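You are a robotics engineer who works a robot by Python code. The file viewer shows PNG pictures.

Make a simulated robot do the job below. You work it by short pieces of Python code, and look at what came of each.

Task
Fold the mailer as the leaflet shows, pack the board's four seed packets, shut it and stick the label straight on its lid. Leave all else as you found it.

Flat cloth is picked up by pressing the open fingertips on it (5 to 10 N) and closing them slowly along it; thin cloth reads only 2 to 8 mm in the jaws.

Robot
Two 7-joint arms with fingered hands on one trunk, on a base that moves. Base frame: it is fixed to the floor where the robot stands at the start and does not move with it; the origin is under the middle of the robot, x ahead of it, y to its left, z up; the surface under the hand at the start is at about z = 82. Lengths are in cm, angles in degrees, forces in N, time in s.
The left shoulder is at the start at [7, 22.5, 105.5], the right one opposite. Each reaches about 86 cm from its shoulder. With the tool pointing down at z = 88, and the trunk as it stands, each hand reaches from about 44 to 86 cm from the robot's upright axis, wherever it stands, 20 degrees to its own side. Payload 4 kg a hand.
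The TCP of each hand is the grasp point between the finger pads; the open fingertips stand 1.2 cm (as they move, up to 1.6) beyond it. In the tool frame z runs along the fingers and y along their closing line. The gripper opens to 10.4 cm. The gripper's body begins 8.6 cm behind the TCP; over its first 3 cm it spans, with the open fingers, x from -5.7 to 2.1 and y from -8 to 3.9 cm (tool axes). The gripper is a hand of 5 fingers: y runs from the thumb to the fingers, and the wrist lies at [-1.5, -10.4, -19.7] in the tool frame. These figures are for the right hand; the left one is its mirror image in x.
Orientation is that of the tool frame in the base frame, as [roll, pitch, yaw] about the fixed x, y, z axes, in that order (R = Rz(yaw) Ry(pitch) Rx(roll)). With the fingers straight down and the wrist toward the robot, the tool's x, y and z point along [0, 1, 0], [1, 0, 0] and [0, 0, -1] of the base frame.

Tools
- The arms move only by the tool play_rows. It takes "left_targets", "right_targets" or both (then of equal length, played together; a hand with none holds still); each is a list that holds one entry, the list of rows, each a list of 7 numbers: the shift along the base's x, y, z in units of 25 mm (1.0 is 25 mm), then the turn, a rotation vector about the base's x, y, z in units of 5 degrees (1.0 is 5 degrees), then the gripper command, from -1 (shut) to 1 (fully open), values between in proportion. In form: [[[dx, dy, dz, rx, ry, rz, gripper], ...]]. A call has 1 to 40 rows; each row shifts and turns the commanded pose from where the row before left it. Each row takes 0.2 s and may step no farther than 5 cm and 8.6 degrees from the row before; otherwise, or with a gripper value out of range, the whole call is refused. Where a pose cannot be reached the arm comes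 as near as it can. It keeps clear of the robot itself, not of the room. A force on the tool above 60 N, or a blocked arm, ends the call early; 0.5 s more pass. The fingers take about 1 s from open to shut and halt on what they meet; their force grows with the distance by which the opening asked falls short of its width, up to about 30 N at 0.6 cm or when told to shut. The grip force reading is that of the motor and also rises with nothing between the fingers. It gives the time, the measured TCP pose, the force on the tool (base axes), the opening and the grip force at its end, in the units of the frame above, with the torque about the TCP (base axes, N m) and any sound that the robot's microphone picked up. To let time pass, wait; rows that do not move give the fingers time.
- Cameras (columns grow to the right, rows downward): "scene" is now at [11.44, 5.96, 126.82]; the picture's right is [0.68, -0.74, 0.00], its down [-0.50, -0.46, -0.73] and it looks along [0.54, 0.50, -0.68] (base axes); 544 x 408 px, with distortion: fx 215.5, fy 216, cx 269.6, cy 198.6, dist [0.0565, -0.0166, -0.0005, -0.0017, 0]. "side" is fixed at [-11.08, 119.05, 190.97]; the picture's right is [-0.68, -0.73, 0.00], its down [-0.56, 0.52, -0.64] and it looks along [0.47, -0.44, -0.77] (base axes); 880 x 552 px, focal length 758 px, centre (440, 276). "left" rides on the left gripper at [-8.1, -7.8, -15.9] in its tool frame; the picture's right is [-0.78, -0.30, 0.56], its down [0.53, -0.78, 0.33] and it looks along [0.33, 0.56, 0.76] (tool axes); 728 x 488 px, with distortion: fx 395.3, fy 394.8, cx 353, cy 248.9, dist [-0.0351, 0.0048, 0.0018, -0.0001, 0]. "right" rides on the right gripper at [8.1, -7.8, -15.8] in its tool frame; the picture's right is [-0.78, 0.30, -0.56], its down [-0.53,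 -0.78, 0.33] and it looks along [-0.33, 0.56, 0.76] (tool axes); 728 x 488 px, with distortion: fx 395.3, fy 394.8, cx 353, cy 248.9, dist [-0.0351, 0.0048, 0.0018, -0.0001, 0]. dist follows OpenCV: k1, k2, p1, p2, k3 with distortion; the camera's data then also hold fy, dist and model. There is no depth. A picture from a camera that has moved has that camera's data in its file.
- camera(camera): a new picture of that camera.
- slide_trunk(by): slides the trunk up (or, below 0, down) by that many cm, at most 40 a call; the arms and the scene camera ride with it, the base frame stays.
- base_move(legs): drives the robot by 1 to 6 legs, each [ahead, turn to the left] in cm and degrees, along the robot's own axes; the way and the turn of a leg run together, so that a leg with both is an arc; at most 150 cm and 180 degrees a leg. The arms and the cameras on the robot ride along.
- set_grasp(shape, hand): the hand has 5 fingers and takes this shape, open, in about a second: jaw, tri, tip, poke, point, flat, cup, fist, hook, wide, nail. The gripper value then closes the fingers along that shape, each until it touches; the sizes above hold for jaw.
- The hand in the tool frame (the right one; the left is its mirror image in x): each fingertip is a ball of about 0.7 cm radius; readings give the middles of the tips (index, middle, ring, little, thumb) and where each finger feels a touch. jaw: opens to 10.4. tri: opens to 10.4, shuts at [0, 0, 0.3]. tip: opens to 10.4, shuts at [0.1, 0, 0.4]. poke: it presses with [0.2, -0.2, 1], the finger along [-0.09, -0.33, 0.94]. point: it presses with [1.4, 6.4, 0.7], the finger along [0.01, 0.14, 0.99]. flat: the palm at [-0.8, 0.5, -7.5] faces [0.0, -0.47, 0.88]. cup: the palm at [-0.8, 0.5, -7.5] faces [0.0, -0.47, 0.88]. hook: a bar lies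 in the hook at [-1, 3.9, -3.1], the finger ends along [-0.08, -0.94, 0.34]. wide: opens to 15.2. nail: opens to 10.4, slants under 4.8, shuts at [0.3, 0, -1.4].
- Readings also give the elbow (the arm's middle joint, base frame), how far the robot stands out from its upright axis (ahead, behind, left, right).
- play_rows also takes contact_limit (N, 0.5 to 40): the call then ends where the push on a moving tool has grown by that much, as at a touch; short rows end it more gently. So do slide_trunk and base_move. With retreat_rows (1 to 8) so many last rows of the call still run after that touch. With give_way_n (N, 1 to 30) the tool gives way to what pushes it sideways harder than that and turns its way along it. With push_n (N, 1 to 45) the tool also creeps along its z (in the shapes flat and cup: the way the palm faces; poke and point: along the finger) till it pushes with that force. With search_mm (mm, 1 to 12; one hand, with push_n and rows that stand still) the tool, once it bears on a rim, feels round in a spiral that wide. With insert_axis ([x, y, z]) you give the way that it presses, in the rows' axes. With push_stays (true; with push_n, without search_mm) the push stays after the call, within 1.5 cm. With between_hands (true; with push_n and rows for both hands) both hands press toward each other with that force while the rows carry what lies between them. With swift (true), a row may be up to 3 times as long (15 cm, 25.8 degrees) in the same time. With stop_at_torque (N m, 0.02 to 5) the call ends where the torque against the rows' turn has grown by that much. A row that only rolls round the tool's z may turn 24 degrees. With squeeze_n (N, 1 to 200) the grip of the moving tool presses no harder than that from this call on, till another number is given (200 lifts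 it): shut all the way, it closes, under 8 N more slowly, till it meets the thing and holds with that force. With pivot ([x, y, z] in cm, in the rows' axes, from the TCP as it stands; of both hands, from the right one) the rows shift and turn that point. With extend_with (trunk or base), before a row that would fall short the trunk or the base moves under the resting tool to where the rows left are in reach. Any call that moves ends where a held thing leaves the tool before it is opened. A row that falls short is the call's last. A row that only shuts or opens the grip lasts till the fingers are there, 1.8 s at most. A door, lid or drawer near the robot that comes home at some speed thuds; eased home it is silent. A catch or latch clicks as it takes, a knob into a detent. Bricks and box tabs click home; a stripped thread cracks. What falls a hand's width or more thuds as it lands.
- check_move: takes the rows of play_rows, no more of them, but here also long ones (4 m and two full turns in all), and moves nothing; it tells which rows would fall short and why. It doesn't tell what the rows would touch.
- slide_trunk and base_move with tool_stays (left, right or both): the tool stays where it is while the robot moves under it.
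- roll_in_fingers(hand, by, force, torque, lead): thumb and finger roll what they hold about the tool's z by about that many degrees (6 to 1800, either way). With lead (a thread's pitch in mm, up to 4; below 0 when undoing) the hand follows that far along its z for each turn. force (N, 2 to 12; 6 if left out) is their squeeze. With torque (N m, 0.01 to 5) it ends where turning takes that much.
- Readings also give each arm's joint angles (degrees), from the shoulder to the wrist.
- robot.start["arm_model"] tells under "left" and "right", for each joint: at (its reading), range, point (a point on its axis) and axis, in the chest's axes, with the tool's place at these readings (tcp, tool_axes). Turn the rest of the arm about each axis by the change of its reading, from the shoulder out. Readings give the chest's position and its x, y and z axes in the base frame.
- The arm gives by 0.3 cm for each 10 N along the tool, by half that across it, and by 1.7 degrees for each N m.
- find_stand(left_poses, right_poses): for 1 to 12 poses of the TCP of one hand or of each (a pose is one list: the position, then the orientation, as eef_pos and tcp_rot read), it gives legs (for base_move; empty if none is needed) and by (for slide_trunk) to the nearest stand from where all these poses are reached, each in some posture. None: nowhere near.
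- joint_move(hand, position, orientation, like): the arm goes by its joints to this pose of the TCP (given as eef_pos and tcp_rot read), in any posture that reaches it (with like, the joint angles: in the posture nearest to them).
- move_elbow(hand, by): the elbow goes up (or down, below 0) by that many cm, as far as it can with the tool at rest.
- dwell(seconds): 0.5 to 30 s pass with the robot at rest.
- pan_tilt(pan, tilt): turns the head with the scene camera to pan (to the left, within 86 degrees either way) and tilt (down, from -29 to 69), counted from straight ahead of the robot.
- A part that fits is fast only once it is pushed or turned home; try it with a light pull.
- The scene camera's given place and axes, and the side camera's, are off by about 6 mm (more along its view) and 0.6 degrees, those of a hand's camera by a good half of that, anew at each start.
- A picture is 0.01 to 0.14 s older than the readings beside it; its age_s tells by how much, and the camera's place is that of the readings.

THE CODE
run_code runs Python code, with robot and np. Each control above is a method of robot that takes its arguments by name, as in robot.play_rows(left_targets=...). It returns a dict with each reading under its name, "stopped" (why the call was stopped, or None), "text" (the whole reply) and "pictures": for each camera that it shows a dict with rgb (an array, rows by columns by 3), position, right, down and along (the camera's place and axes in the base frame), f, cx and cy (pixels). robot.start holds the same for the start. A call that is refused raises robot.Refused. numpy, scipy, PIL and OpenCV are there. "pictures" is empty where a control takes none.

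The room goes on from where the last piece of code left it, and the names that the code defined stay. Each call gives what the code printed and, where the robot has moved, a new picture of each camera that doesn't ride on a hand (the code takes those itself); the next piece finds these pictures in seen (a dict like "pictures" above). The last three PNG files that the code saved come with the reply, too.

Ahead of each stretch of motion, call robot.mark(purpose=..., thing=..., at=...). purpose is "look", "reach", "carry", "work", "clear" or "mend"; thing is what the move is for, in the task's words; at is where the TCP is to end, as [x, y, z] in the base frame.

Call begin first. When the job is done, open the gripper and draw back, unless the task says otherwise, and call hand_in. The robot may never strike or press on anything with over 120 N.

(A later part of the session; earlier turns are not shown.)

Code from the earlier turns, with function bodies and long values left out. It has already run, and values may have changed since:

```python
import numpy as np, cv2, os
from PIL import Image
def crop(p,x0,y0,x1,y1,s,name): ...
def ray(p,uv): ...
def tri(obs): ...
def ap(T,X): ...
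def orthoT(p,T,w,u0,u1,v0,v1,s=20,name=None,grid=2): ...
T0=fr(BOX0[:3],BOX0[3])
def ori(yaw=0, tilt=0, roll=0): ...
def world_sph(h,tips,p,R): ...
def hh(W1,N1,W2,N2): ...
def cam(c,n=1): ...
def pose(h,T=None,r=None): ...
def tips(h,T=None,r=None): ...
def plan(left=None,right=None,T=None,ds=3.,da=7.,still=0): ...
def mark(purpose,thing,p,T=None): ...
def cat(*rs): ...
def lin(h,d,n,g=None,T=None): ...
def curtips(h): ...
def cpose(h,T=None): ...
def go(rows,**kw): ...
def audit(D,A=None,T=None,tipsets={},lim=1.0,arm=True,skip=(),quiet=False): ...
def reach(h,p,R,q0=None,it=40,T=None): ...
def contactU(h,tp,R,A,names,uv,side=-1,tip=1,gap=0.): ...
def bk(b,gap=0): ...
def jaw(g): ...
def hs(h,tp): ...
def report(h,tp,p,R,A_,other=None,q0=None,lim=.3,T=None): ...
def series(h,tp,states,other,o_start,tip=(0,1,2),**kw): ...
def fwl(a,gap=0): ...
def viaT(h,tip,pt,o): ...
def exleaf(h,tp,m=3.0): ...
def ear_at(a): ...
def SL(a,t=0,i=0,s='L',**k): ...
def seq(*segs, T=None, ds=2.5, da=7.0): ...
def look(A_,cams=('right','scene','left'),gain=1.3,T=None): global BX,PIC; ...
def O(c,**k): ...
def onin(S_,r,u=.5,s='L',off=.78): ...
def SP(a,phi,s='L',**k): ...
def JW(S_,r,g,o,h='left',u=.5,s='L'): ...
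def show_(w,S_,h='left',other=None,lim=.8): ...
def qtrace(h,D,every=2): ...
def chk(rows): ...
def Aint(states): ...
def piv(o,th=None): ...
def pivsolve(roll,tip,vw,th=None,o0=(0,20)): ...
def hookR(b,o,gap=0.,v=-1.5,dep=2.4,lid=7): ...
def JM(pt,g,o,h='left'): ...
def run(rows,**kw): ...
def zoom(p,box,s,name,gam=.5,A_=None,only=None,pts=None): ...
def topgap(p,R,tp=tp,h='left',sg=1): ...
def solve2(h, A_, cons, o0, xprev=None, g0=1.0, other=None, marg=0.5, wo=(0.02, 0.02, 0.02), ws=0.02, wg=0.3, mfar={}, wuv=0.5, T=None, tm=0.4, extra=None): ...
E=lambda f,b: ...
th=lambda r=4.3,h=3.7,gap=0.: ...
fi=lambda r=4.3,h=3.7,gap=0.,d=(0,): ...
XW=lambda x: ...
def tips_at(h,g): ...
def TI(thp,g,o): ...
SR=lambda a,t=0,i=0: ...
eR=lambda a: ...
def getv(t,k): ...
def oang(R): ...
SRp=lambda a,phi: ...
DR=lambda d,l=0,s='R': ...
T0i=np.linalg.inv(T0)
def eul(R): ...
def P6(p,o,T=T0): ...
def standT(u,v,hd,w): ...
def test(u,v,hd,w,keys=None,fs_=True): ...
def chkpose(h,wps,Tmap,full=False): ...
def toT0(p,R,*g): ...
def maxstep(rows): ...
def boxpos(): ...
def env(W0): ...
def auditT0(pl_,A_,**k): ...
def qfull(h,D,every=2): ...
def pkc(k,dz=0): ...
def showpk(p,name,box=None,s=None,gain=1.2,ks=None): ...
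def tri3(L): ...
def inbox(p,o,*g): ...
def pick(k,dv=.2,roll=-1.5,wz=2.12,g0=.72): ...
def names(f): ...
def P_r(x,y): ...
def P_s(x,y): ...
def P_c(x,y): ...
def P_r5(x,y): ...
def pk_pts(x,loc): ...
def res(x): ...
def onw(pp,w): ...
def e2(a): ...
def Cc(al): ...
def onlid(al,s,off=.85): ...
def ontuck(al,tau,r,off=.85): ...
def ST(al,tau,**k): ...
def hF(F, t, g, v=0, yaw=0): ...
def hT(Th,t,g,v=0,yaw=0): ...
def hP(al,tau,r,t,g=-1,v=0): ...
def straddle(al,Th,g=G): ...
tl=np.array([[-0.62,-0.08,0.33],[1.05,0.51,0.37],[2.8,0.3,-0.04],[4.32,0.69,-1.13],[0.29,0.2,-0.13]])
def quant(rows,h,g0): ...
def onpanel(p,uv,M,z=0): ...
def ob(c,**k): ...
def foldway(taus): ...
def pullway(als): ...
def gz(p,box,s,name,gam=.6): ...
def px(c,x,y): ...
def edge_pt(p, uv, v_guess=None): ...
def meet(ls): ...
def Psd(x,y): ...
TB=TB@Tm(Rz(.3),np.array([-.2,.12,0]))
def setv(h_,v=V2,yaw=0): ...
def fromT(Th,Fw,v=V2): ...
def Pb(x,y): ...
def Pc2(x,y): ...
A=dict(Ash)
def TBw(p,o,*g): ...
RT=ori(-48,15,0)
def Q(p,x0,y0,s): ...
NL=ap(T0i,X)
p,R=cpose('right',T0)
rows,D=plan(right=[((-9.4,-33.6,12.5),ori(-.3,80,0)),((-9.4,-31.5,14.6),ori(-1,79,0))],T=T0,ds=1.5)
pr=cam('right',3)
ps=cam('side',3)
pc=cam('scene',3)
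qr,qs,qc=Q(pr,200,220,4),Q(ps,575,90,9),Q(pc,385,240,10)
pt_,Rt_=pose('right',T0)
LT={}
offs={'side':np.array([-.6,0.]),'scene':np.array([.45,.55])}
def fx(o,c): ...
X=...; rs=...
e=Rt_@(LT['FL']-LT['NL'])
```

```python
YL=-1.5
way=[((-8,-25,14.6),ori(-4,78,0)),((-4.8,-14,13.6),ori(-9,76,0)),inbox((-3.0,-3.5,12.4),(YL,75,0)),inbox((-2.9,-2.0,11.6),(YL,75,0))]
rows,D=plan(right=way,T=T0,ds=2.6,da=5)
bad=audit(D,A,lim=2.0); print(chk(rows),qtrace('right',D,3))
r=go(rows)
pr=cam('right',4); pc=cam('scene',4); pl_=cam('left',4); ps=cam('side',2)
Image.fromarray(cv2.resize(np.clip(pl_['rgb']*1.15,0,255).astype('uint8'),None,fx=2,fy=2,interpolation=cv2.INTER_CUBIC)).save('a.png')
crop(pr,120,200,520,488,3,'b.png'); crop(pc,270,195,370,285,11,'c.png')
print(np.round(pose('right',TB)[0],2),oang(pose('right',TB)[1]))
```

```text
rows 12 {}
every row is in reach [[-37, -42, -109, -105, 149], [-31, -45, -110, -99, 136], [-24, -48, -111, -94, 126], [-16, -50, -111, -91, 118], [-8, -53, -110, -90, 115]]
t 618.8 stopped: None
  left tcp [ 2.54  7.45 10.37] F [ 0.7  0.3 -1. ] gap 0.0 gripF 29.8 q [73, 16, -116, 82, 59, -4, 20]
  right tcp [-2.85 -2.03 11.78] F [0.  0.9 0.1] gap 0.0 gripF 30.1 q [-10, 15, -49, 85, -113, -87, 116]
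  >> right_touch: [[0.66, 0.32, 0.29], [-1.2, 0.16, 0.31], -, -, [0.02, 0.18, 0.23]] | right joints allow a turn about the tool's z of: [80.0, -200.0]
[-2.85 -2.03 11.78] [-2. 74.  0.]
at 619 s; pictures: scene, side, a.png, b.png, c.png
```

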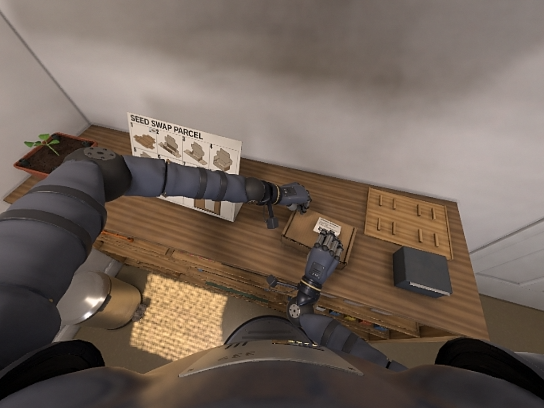

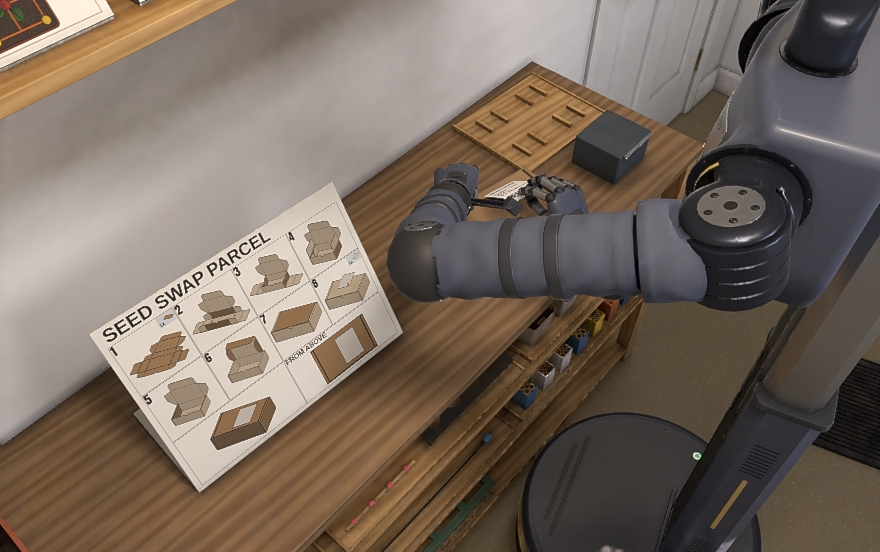

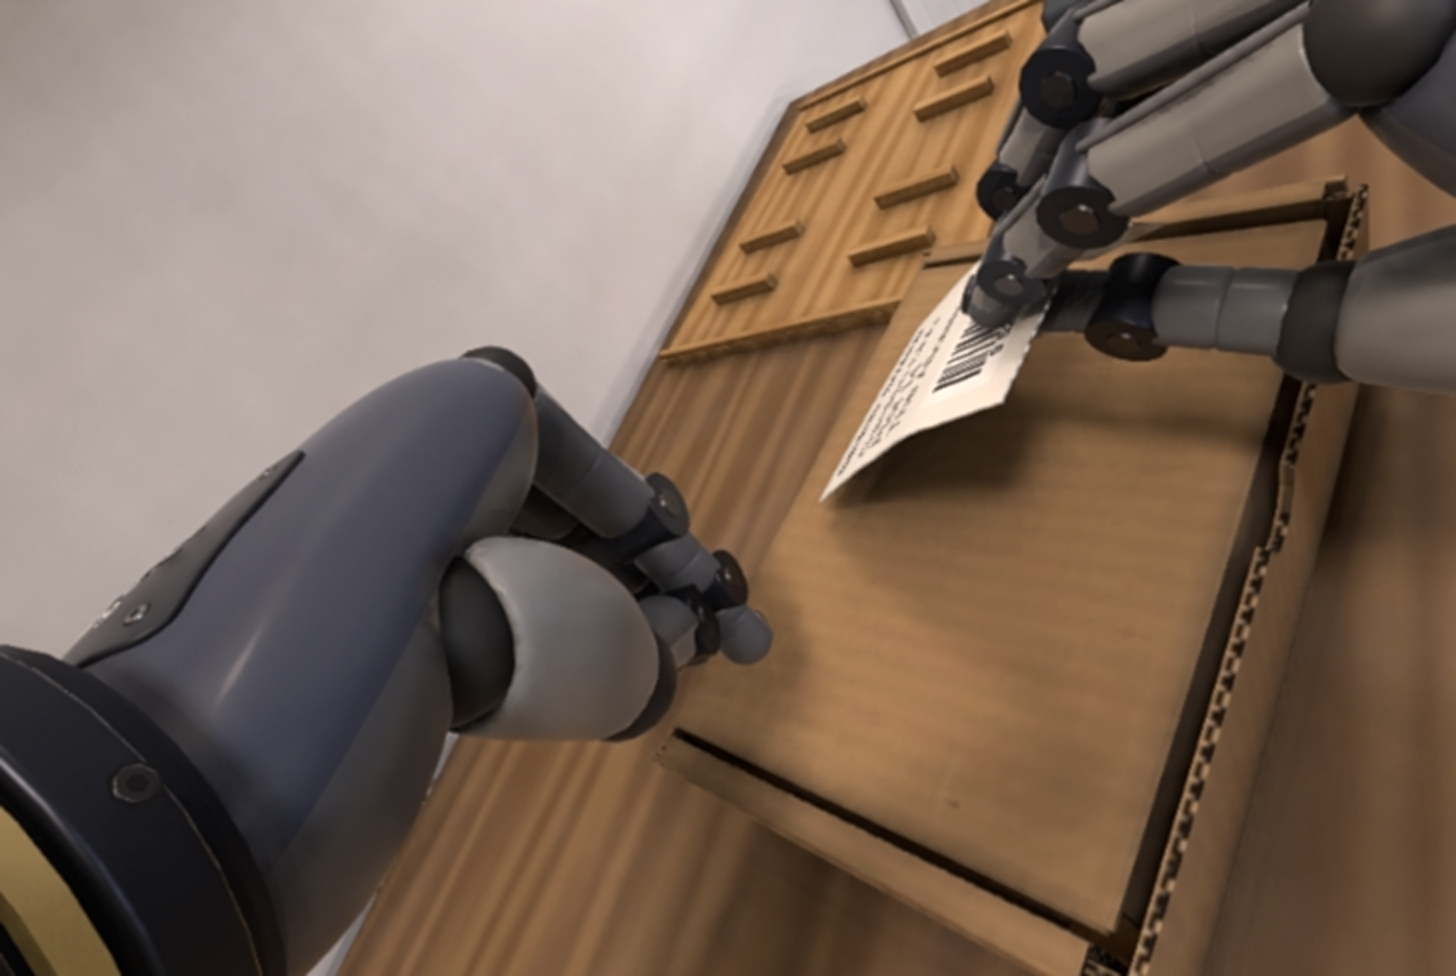

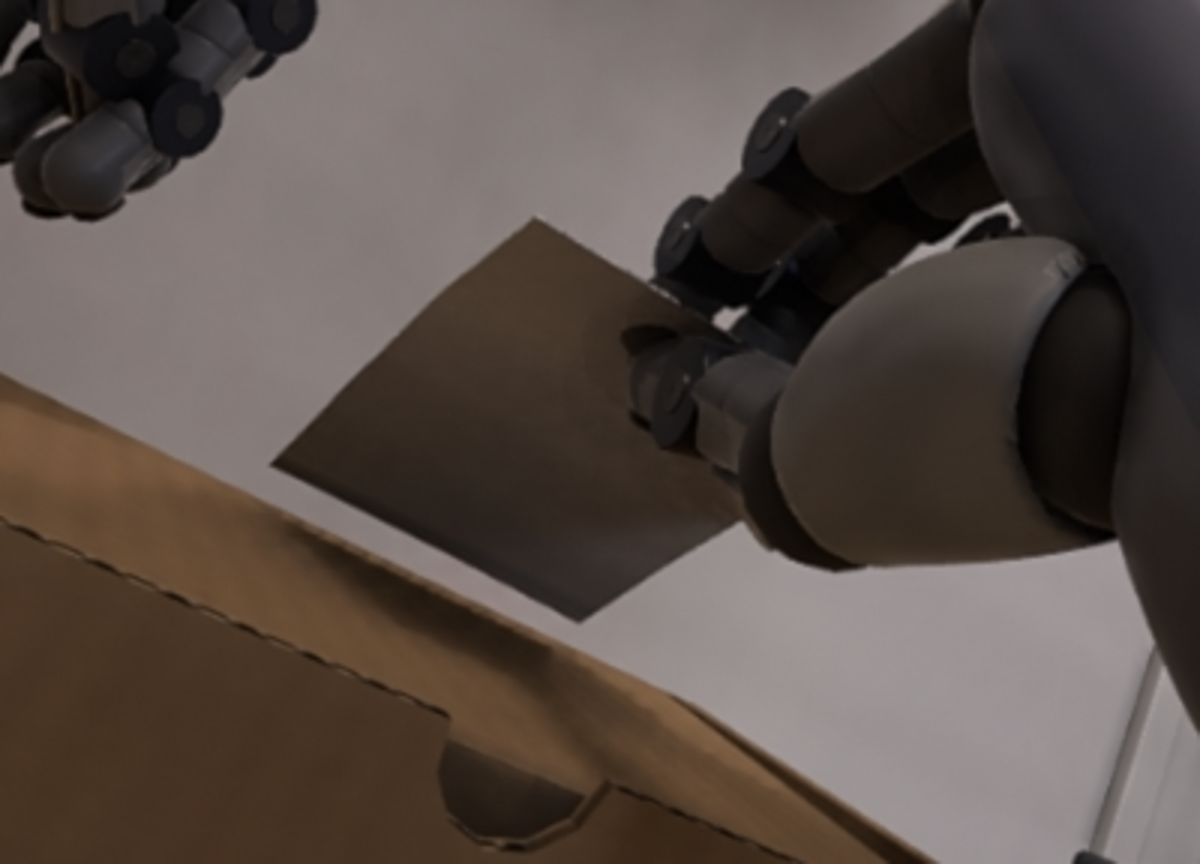

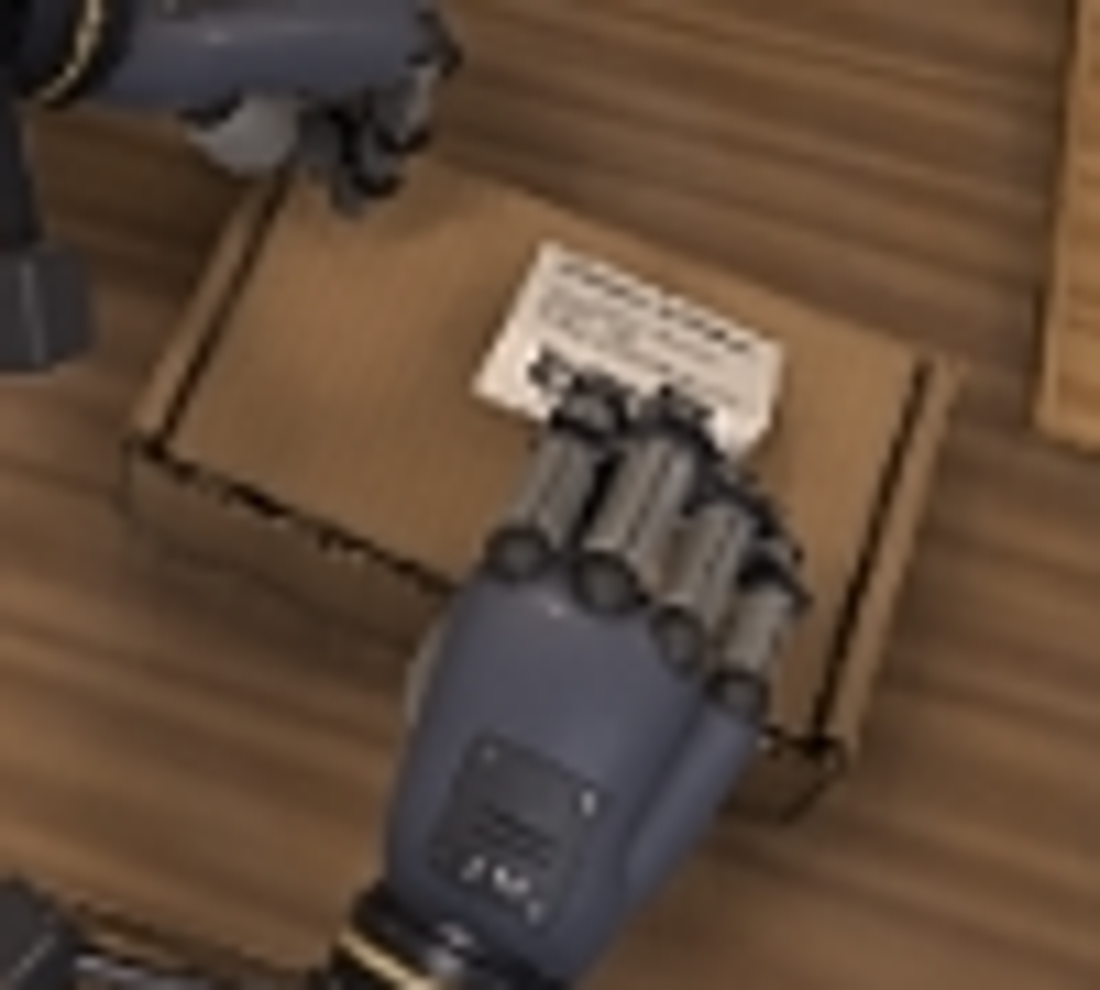

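```python
ql,qr,qc=Q(pl_,0,0,2),Q(pr,120,200,3),Q(pc,270,195,11)
TBi=np.linalg.inv(TB)
def onwb(o,w): 
    p,uv=o; c=ap(TBi,np.array(p['position'],float)); d=TBi[:3,:3]@ray(p,np.array(uv,float)); return c+d*(w-c[2])/d[2]
for nm,o,w in [('L BL',ql(680,729),6.3),('L FL',ql(1118,935),6.0),('L BR',ql(925,266),6.3),('L FR',ql(1325,222),6.0),('S BR',qc(915,368),6.3),('S FL',qc(178,455),6.0),('S FR',qc(808,738),6.0),('S back',qc(600,232),6.3),('R notchL',qr(448,716),6.35),('R notchR',qr(608,783),6.35)]:
    print(nm,np.round(onwb(o,w),2))
for nm,obs in [('FL',[qr(271,464),ql(821,501),qc(545,243)]),('NL',[qr(535,218),ql(1003,403),qc(475,390)]),('FR',[qr(580,623),qc(783,348)])]:
    print(nm,[np.round(ap(TBi,tri([obs[0],o])[0]),2).tolist() for o in obs[1:]])
for w in (7.3,7.5): print(w,np.round(onwb(qc(545,243),w),2),np.round(onwb(qc(783,348),w),2),np.round(onwb(ql(821,501),w),2),np.round(onwb(ql(900,355),w),2))
p_,R_=pose('right',TB)
for k in ('FL','FR','NL'): print('by hand',k,np.round(p_+R_@LT[k],2))
orthoT(pl_,TB,7.4,-8,8,-12,12,s=50,name='a.png',grid=1)
```

```text
L BL [6.41 9.38 6.3 ]
L FL [-6.43  9.33  6.  ]
L BR [  6.49 -10.27   6.3 ]
L FR [-6.29 -9.81  6.  ]
S BR [ 6.12 -9.72  6.3 ]
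S FL [-6.25  9.23  6.  ]
S FR [-6.26 -9.85  6.  ]
S back [6.45 0.27 6.3 ]
R notchL [-9.48  2.1   6.35]
R notchR [-9.4   0.31  6.35]
FL [[4.85, 1.41, 6.99], [4.9, 1.63, 6.94]]
NL [[-3.51, 1.64, 12.0], [-3.47, 1.84, 11.92]]
FR [[4.69, -5.94, 6.82]]
7.3 [4.69 1.68 7.3 ] [ 4.4  -5.87  7.3 ] [4.57 1.39 7.3 ] [ 4.45 -4.64  7.3 ]
7.5 [4.57 1.68 7.5 ] [ 4.28 -5.85  7.5 ] [4.37 1.51 7.5 ] [ 4.25 -4.44  7.5 ]
by hand FL [4.87 1.7  7.27]
by hand FR [ 5.04 -5.93  7.41]
by hand NL [-3.84  1.65 12.12]
at 619 s; pictures: a.png
```

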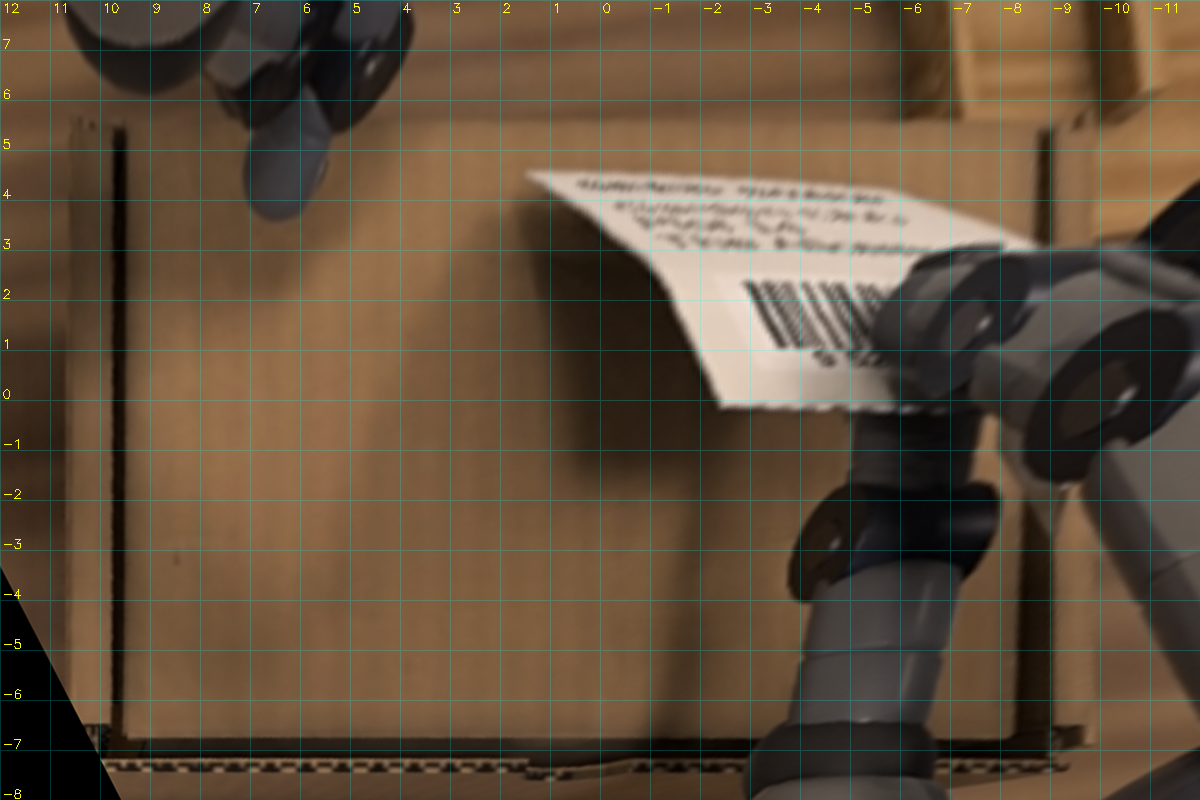

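```python
YL=-.3
way=[((-2.65,-2.0,11.0),ori(YL,75,0)),((-2.7,-2.0,10.3),ori(YL,75,0)),((-3.05,-2.0,9.5),ori(YL,69,0)),((-3.3,-2.0,8.8),ori(YL,63,0)),((-3.42,-2.0,8.3),ori(YL,59,0))]
rows,D=plan(right=way,ds=.6,da=3.5)
bad=audit(D,A,lim=1.5); print(chk(rows))
WRf=world_sph('right',curtips('right'),np.array(way[-1][0]),way[-1][1])
for uu in (2.5,3.3,4.0):
    p_=np.array([uu,-1.6,7.1])-RT@tl[0]; print(uu,hh(*world_sph('left',curtips('left'),p_,RT),*WRf))
if all(v[0]>.25 for v in (bad[1] if isinstance(bad[1],dict) else bad[0]).values()):
    mark('carry','label',way[-1][0])
    r=go(rows,contact_limit=5)
    pr=cam('right',3); pl_=cam('left',3); pc=cam('scene',3)
    crop(pl_,300,80,728,488,3,'a.png'); crop(pr,120,160,520,488,3,'b.png')
    orthoT(pl_,TB,6.3,-8,8,-12,12,s=50,name='c.png',grid=1)
```

```text
rows 7 {'right front': (0.36, 'thumb', 7), 'right lid': (0.63, 'thumb', 7), 'right tuck': (0.63, 'thumb', 7)}
every row is in reach
2.5 (2.2, 'thumb', 'index')
3.3 (2.8, 'thumb', 'index')
4.0 (3.4, 'thumb', 'index')
t 620.6 stopped: None
  left tcp [ 2.42  7.39 10.48] F [-0.1 -0.2  0.3] gap 0.0 gripF 29.8 q [73, 16, -116, 82, 59, -4, 20]
  right tcp [-3.42 -1.98  8.6 ] F [-0.1  0.3  3.8] gap 0.0 gripF 29.9 q [-14, 15, -47, 93, -100, -78, 110]
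  >> right_touch: [[0.58, 0.32, 0.24], [-1.16, 0.18, 0.27], [-2.4, -0.43, -0.07], -, [-0.12, 0.17, 0.1]] | right joints allow a turn about the tool's z of: [70.0, -280.0]
at 621 s; pictures: scene, side, a.png, b.png, c.png
```

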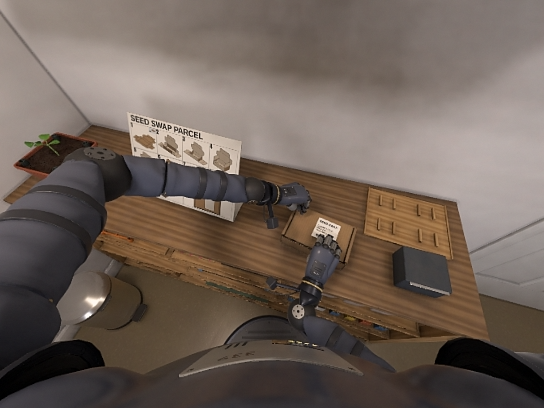

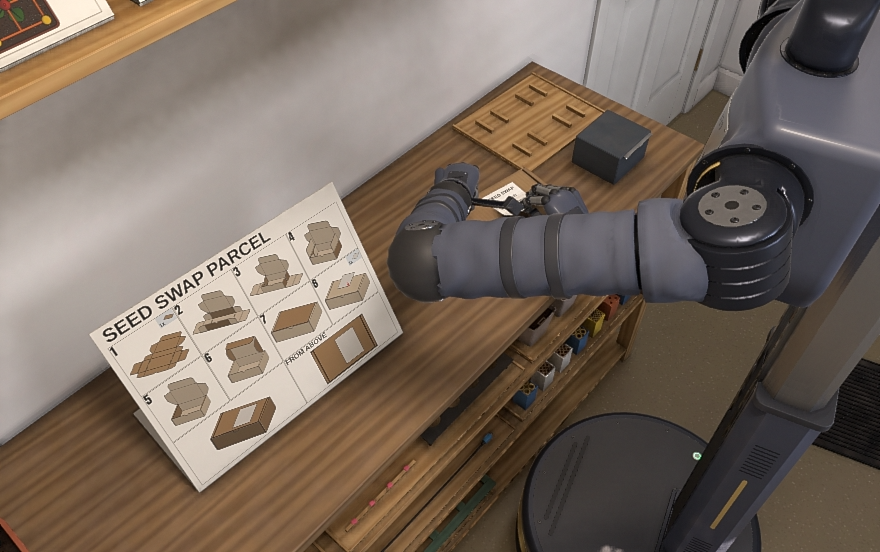

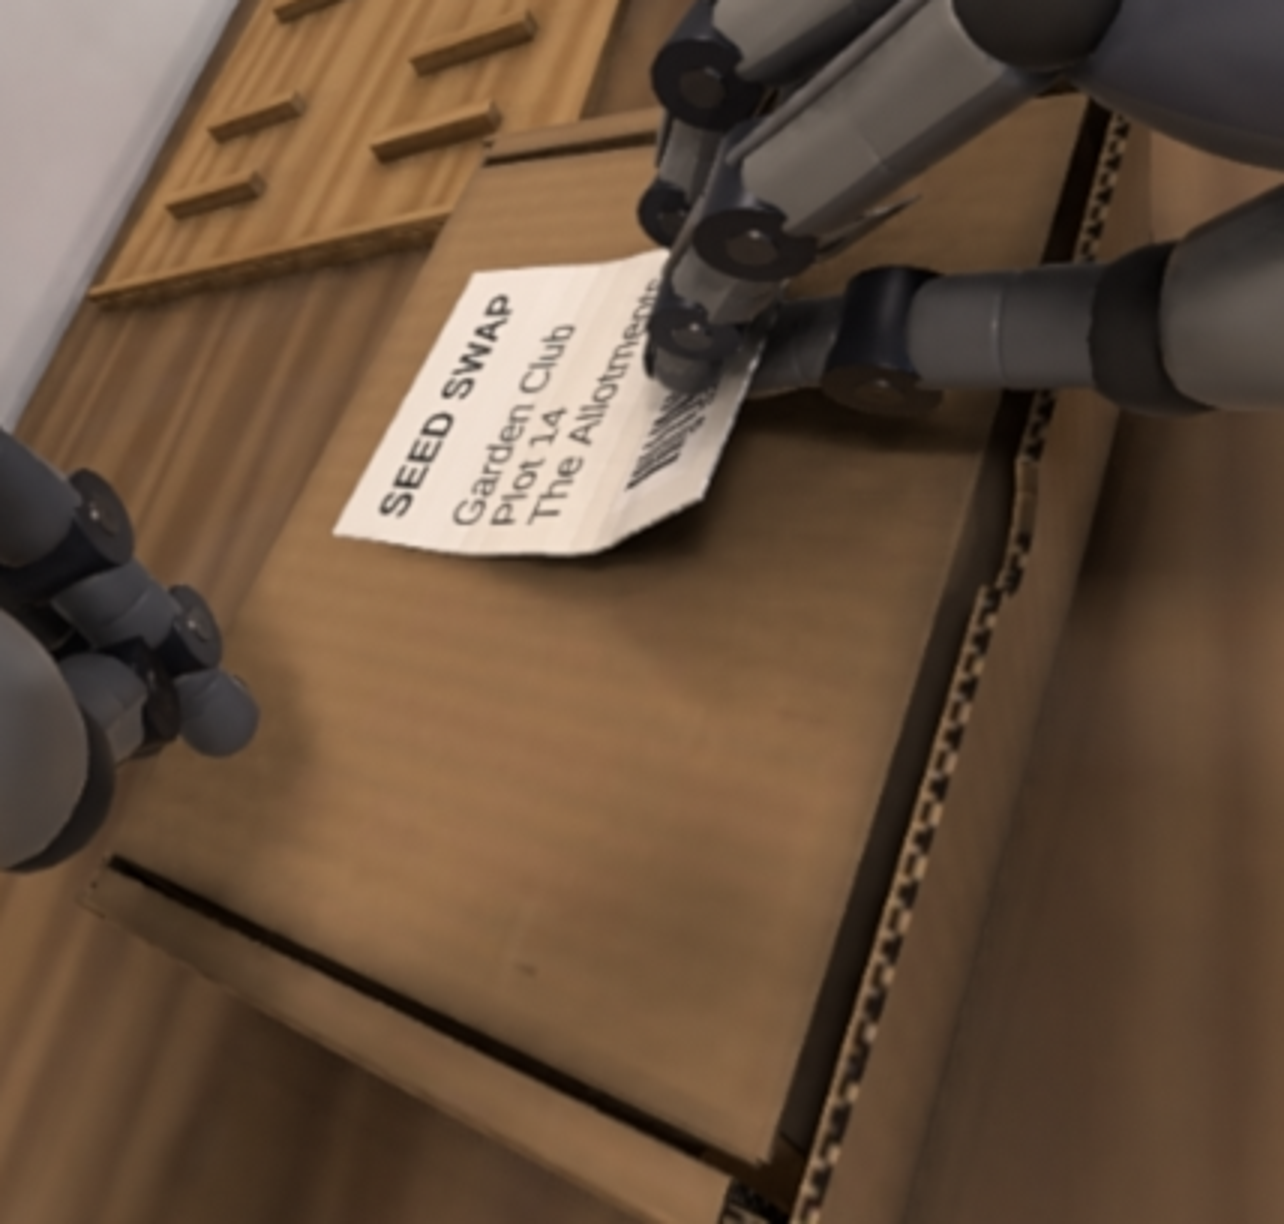

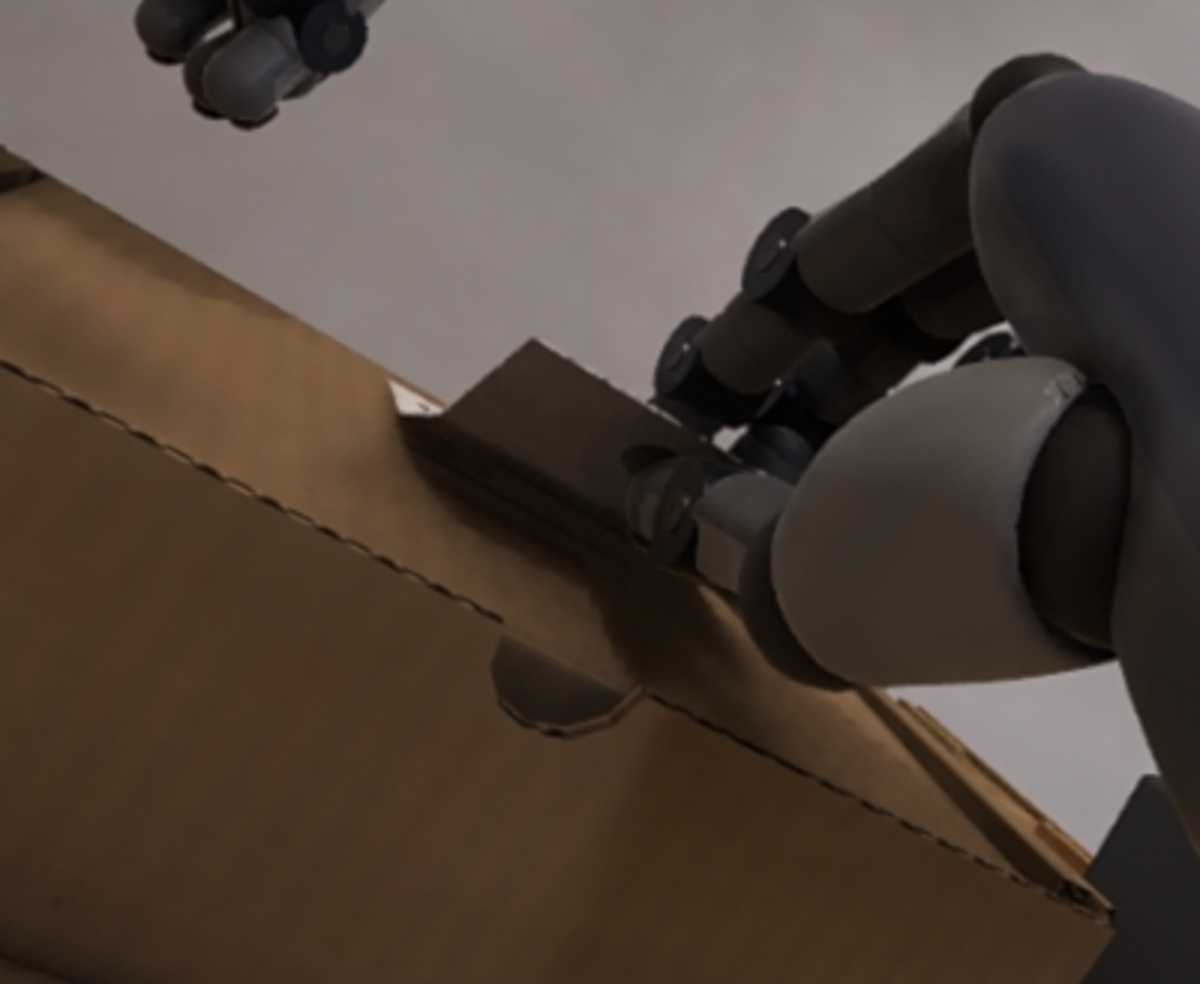

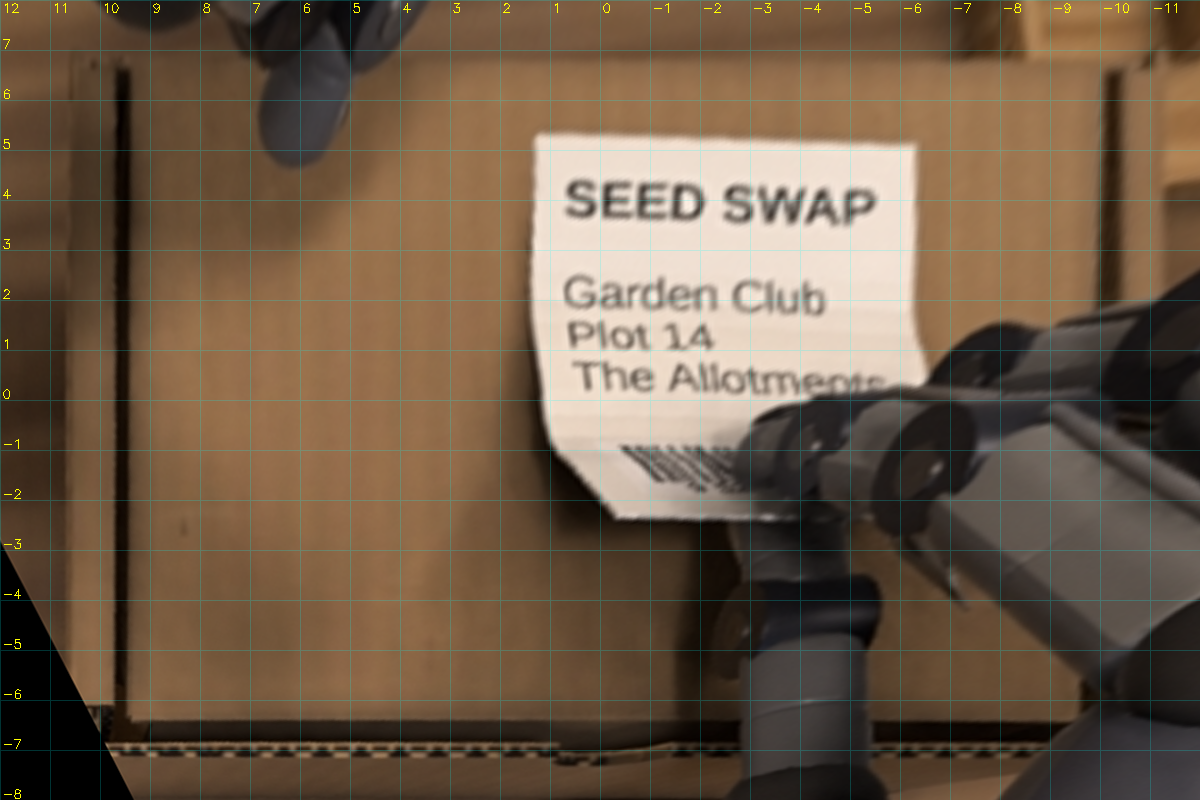

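```python
RT=ori(-48,15,0)
def LP(u,v,w,R=None):
    R=RT if R is None else R
    return (np.array([u,v,w])-R@tl[0],R)
way=[LP(3.0,1.5,9.7),LP(3.3,-1.9,8.6),LP(3.3,-2.5,7.5)]
rows,D=plan(left=way,ds=2.2,da=6)
bad=audit(D,A,lim=1.5); print(chk(rows),qtrace('left',D,2))
mark('work','label: press its far end onto the lid',way[-1][0])
r=go(rows)
r=run(lin('left',(0,0,0),2),push_n=6,insert_axis=[0,0,-1],push_stays=True)
print(np.round(tips('left',TB),2).tolist()); print(np.round(tips('right',TB),2).tolist())
pl_=cam('left',3); pr=cam('right',3)
crop(pl_,300,80,728,488,3,'a.png'); crop(pr,120,160,520,488,3,'b.png')
```

```text
rows 5 {'left back': (1.11, 'ring', 5), 'left lid': (0.55, 'middle', 5), 'hands': (2.4, "('thumb', 'index')", 5)}
every row is in reach [[73, -116, 59, -2, 19], [70, -112, 59, -10, 17], [65, -107, 57, -15, 15]]
t 622.0 stopped: None
  left tcp [ 3.81 -2.32  7.66] F [1.  0.4 0.4] gap 0.0 gripF 29.9 q [66, 1, -110, 72, 53, -15, 21]
  right tcp [-3.42 -1.99  8.6 ] F [ 0.6 -0.7  2.9] gap 0.0 gripF 29.5 q [-14, 15, -47, 93, -100, -78, 110]
  >> right_touch: [[0.71, 0.33, 0.37], [-1.23, 0.17, 0.27], [-2.37, -0.46, -0.1], -, [0.08, 0.2, 0.25]] | left joints allow a turn about the tool's z of: [0.0, -70.0]
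t 622.7 stopped: None
  left tcp [ 3.74 -2.28  7.54] F [-0.   0.5  6.3] gap 0.0 gripF 30.4 q [65, 1, -110, 71, 53, -14, 21]
  right tcp [-3.41 -1.98  8.59] F [1.5 0.8 3.1] gap 0.0 gripF 29.9 q [-14, 16, -47, 93, -100, -78, 110]
  >> left_mean force: [-0.24, 0.3, 2.55] | left_still pressing with: 6 | right_mean force: [0.9, 0.17, 3.36] | right_touch: [[0.7, 0.29, 0.33], [-1.25, 0.23, 0.32], [-2.3, -0.46, -0.19], -, [0.05, 0.24, 0.14]] | left joints allow a turn about the tool's z of: [0.0, -60.0]
[[2.99, -2.4, 7.34], [4.96, -1.97, 7.35], [6.13, -0.7, 7.65], [7.16, 0.37, 8.88], [4.42, -2.76, 8.02]]
[[-2.73, -1.28, 8.94], [-2.81, -3.22, 8.94], [-3.63, -4.7, 8.6], [-4.19, -6.28, 9.6], [-3.37, -1.99, 8.38]]
at 623 s; pictures: scene, side, a.png, b.png
```

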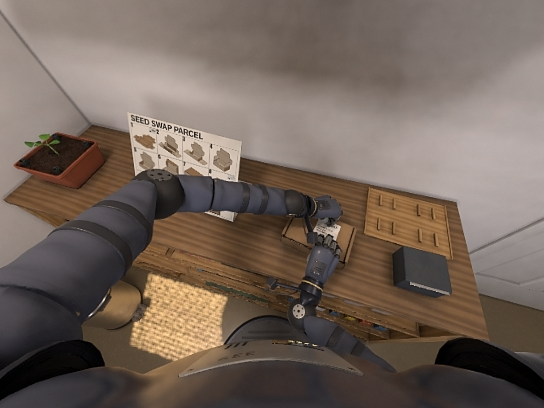

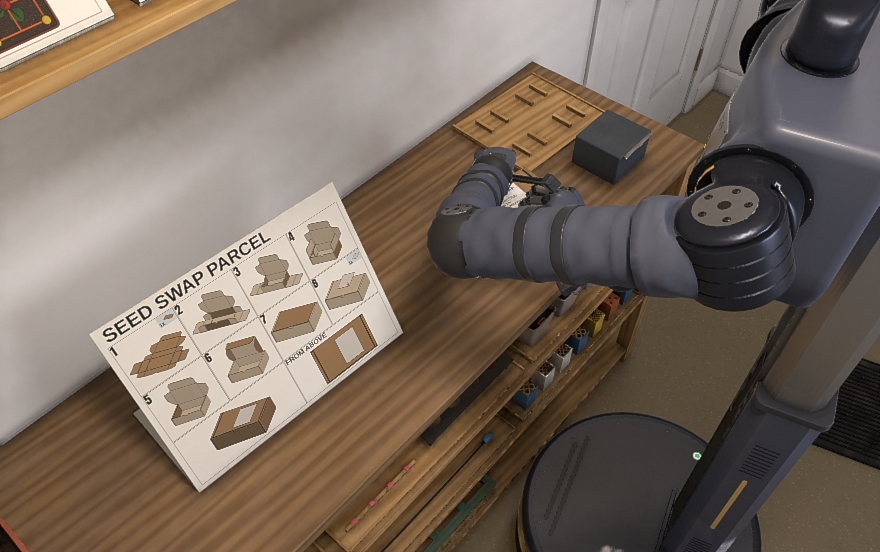

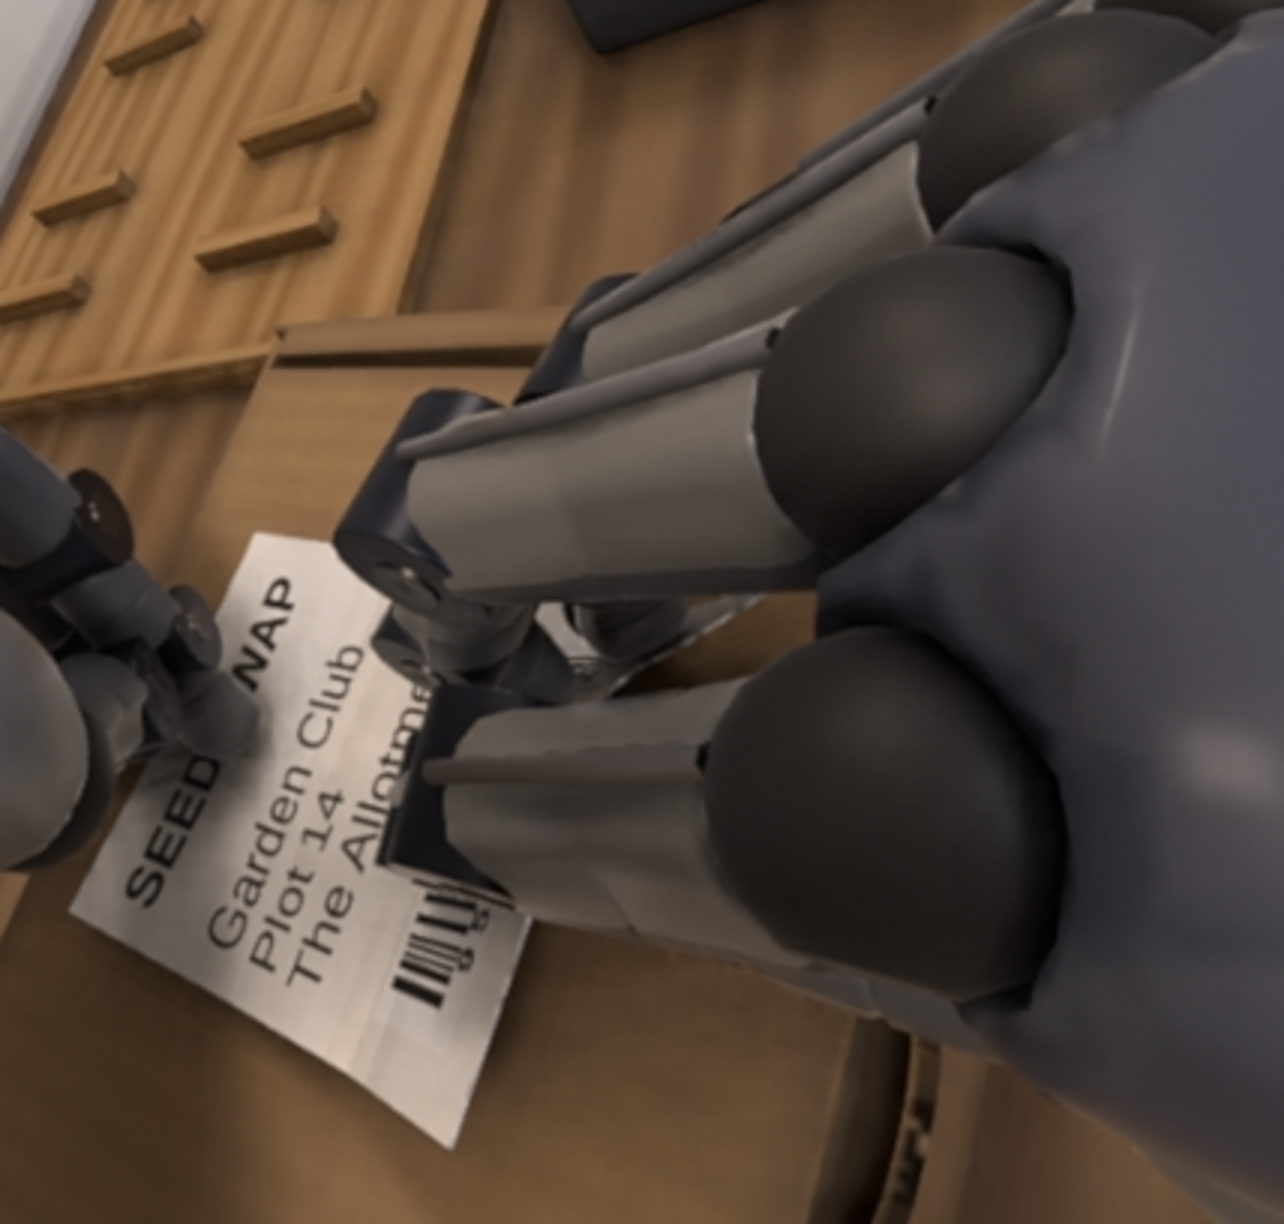

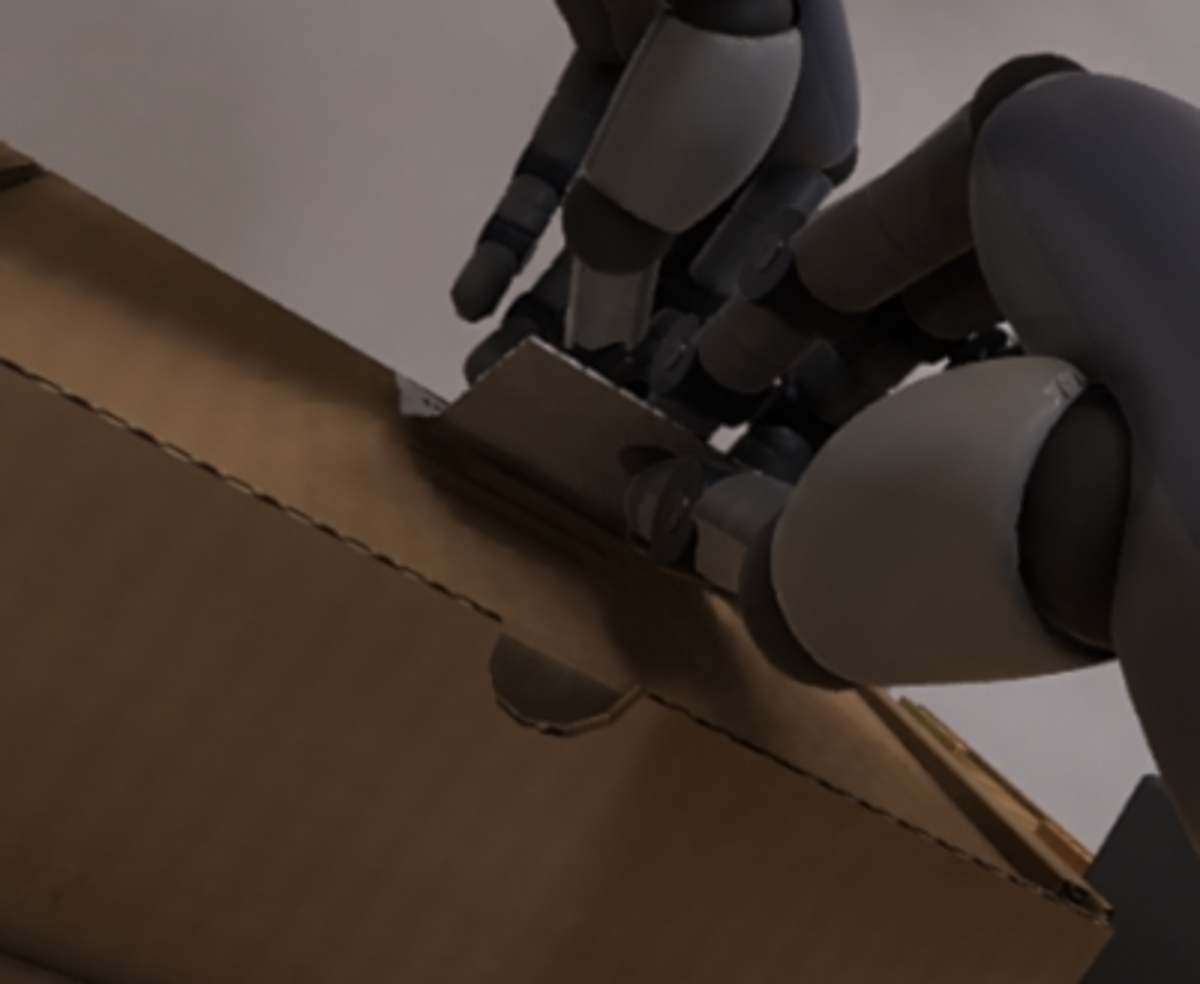

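```python
p,R=cpose('right')
gO=-.7
rows,D=seq(dict(right=[(p+np.array([.12,0,.45]),R,gO)],n=1),dict(right=[(p+np.array([.25,0,.95]),R,gO)],n=2),dict(right=[(p+np.array([-1.8,0,1.05]),R),(p+np.array([-4.5,-.3,1.3]),R)],ds=1.2))
for x in rows['right_targets'][0]: x[6]=gO
bad=audit(D,A,lim=2.5,tipsets={'right':jaw(gO)}); print(chk(rows))
mark('clear','label',p+np.array([-4.5,-.3,1.3]))
r=go(rows)
print(np.round(tips('left',TB),2).tolist()); print(np.round(tips('right',TB),2).tolist())
pl_=cam('left',3); pr=cam('right',3)
crop(pl_,300,80,728,488,3,'a.png'); crop(pr,120,160,520,488,3,'b.png')
orthoT(pl_,TB,6.3,-8,8,-12,12,s=50,name='c.png',grid=1)
```

```text
rows 7 {'right front': (-0.53, 'thumb', 0), 'right lid': (-0.29, 'thumb', 0), 'right tuck': (-0.28, 'thumb', 0), 'hands': (1.3, "('thumb', 'index')", 3)}
every row is in reach
t 625.3 stopped: None
  left tcp [ 3.74 -2.32  7.51] F [-1.4  0.5  5.7] gap 0.0 gripF 29.9 q [65, 1, -110, 71, 53, -14, 21]
  right tcp [-7.84 -2.37  9.54] F [-0.1 -0.6  0. ] gap 1.56 gripF 0.1 q [-19, 15, -49, 97, -104, -81, 108]
  >> left_still pressing with: 6 | right_touch: [-, -, -, -, [-0.02, -0.71, 0.07]] | right joints allow a turn about the tool's z of: [70.0, -280.0]
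[[2.99, -2.44, 7.31], [4.96, -2.01, 7.32], [6.13, -0.74, 7.63], [7.16, 0.33, 8.86], [4.42, -2.8, 7.99]]
[[-6.73, -1.75, 10.61], [-6.67, -3.52, 10.55], [-7.11, -5.1, 10.83], [-8.0, -6.66, 11.63], [-8.38, -2.35, 8.12]]
at 625 s; pictures: scene, side, a.png, b.png, c.png
```

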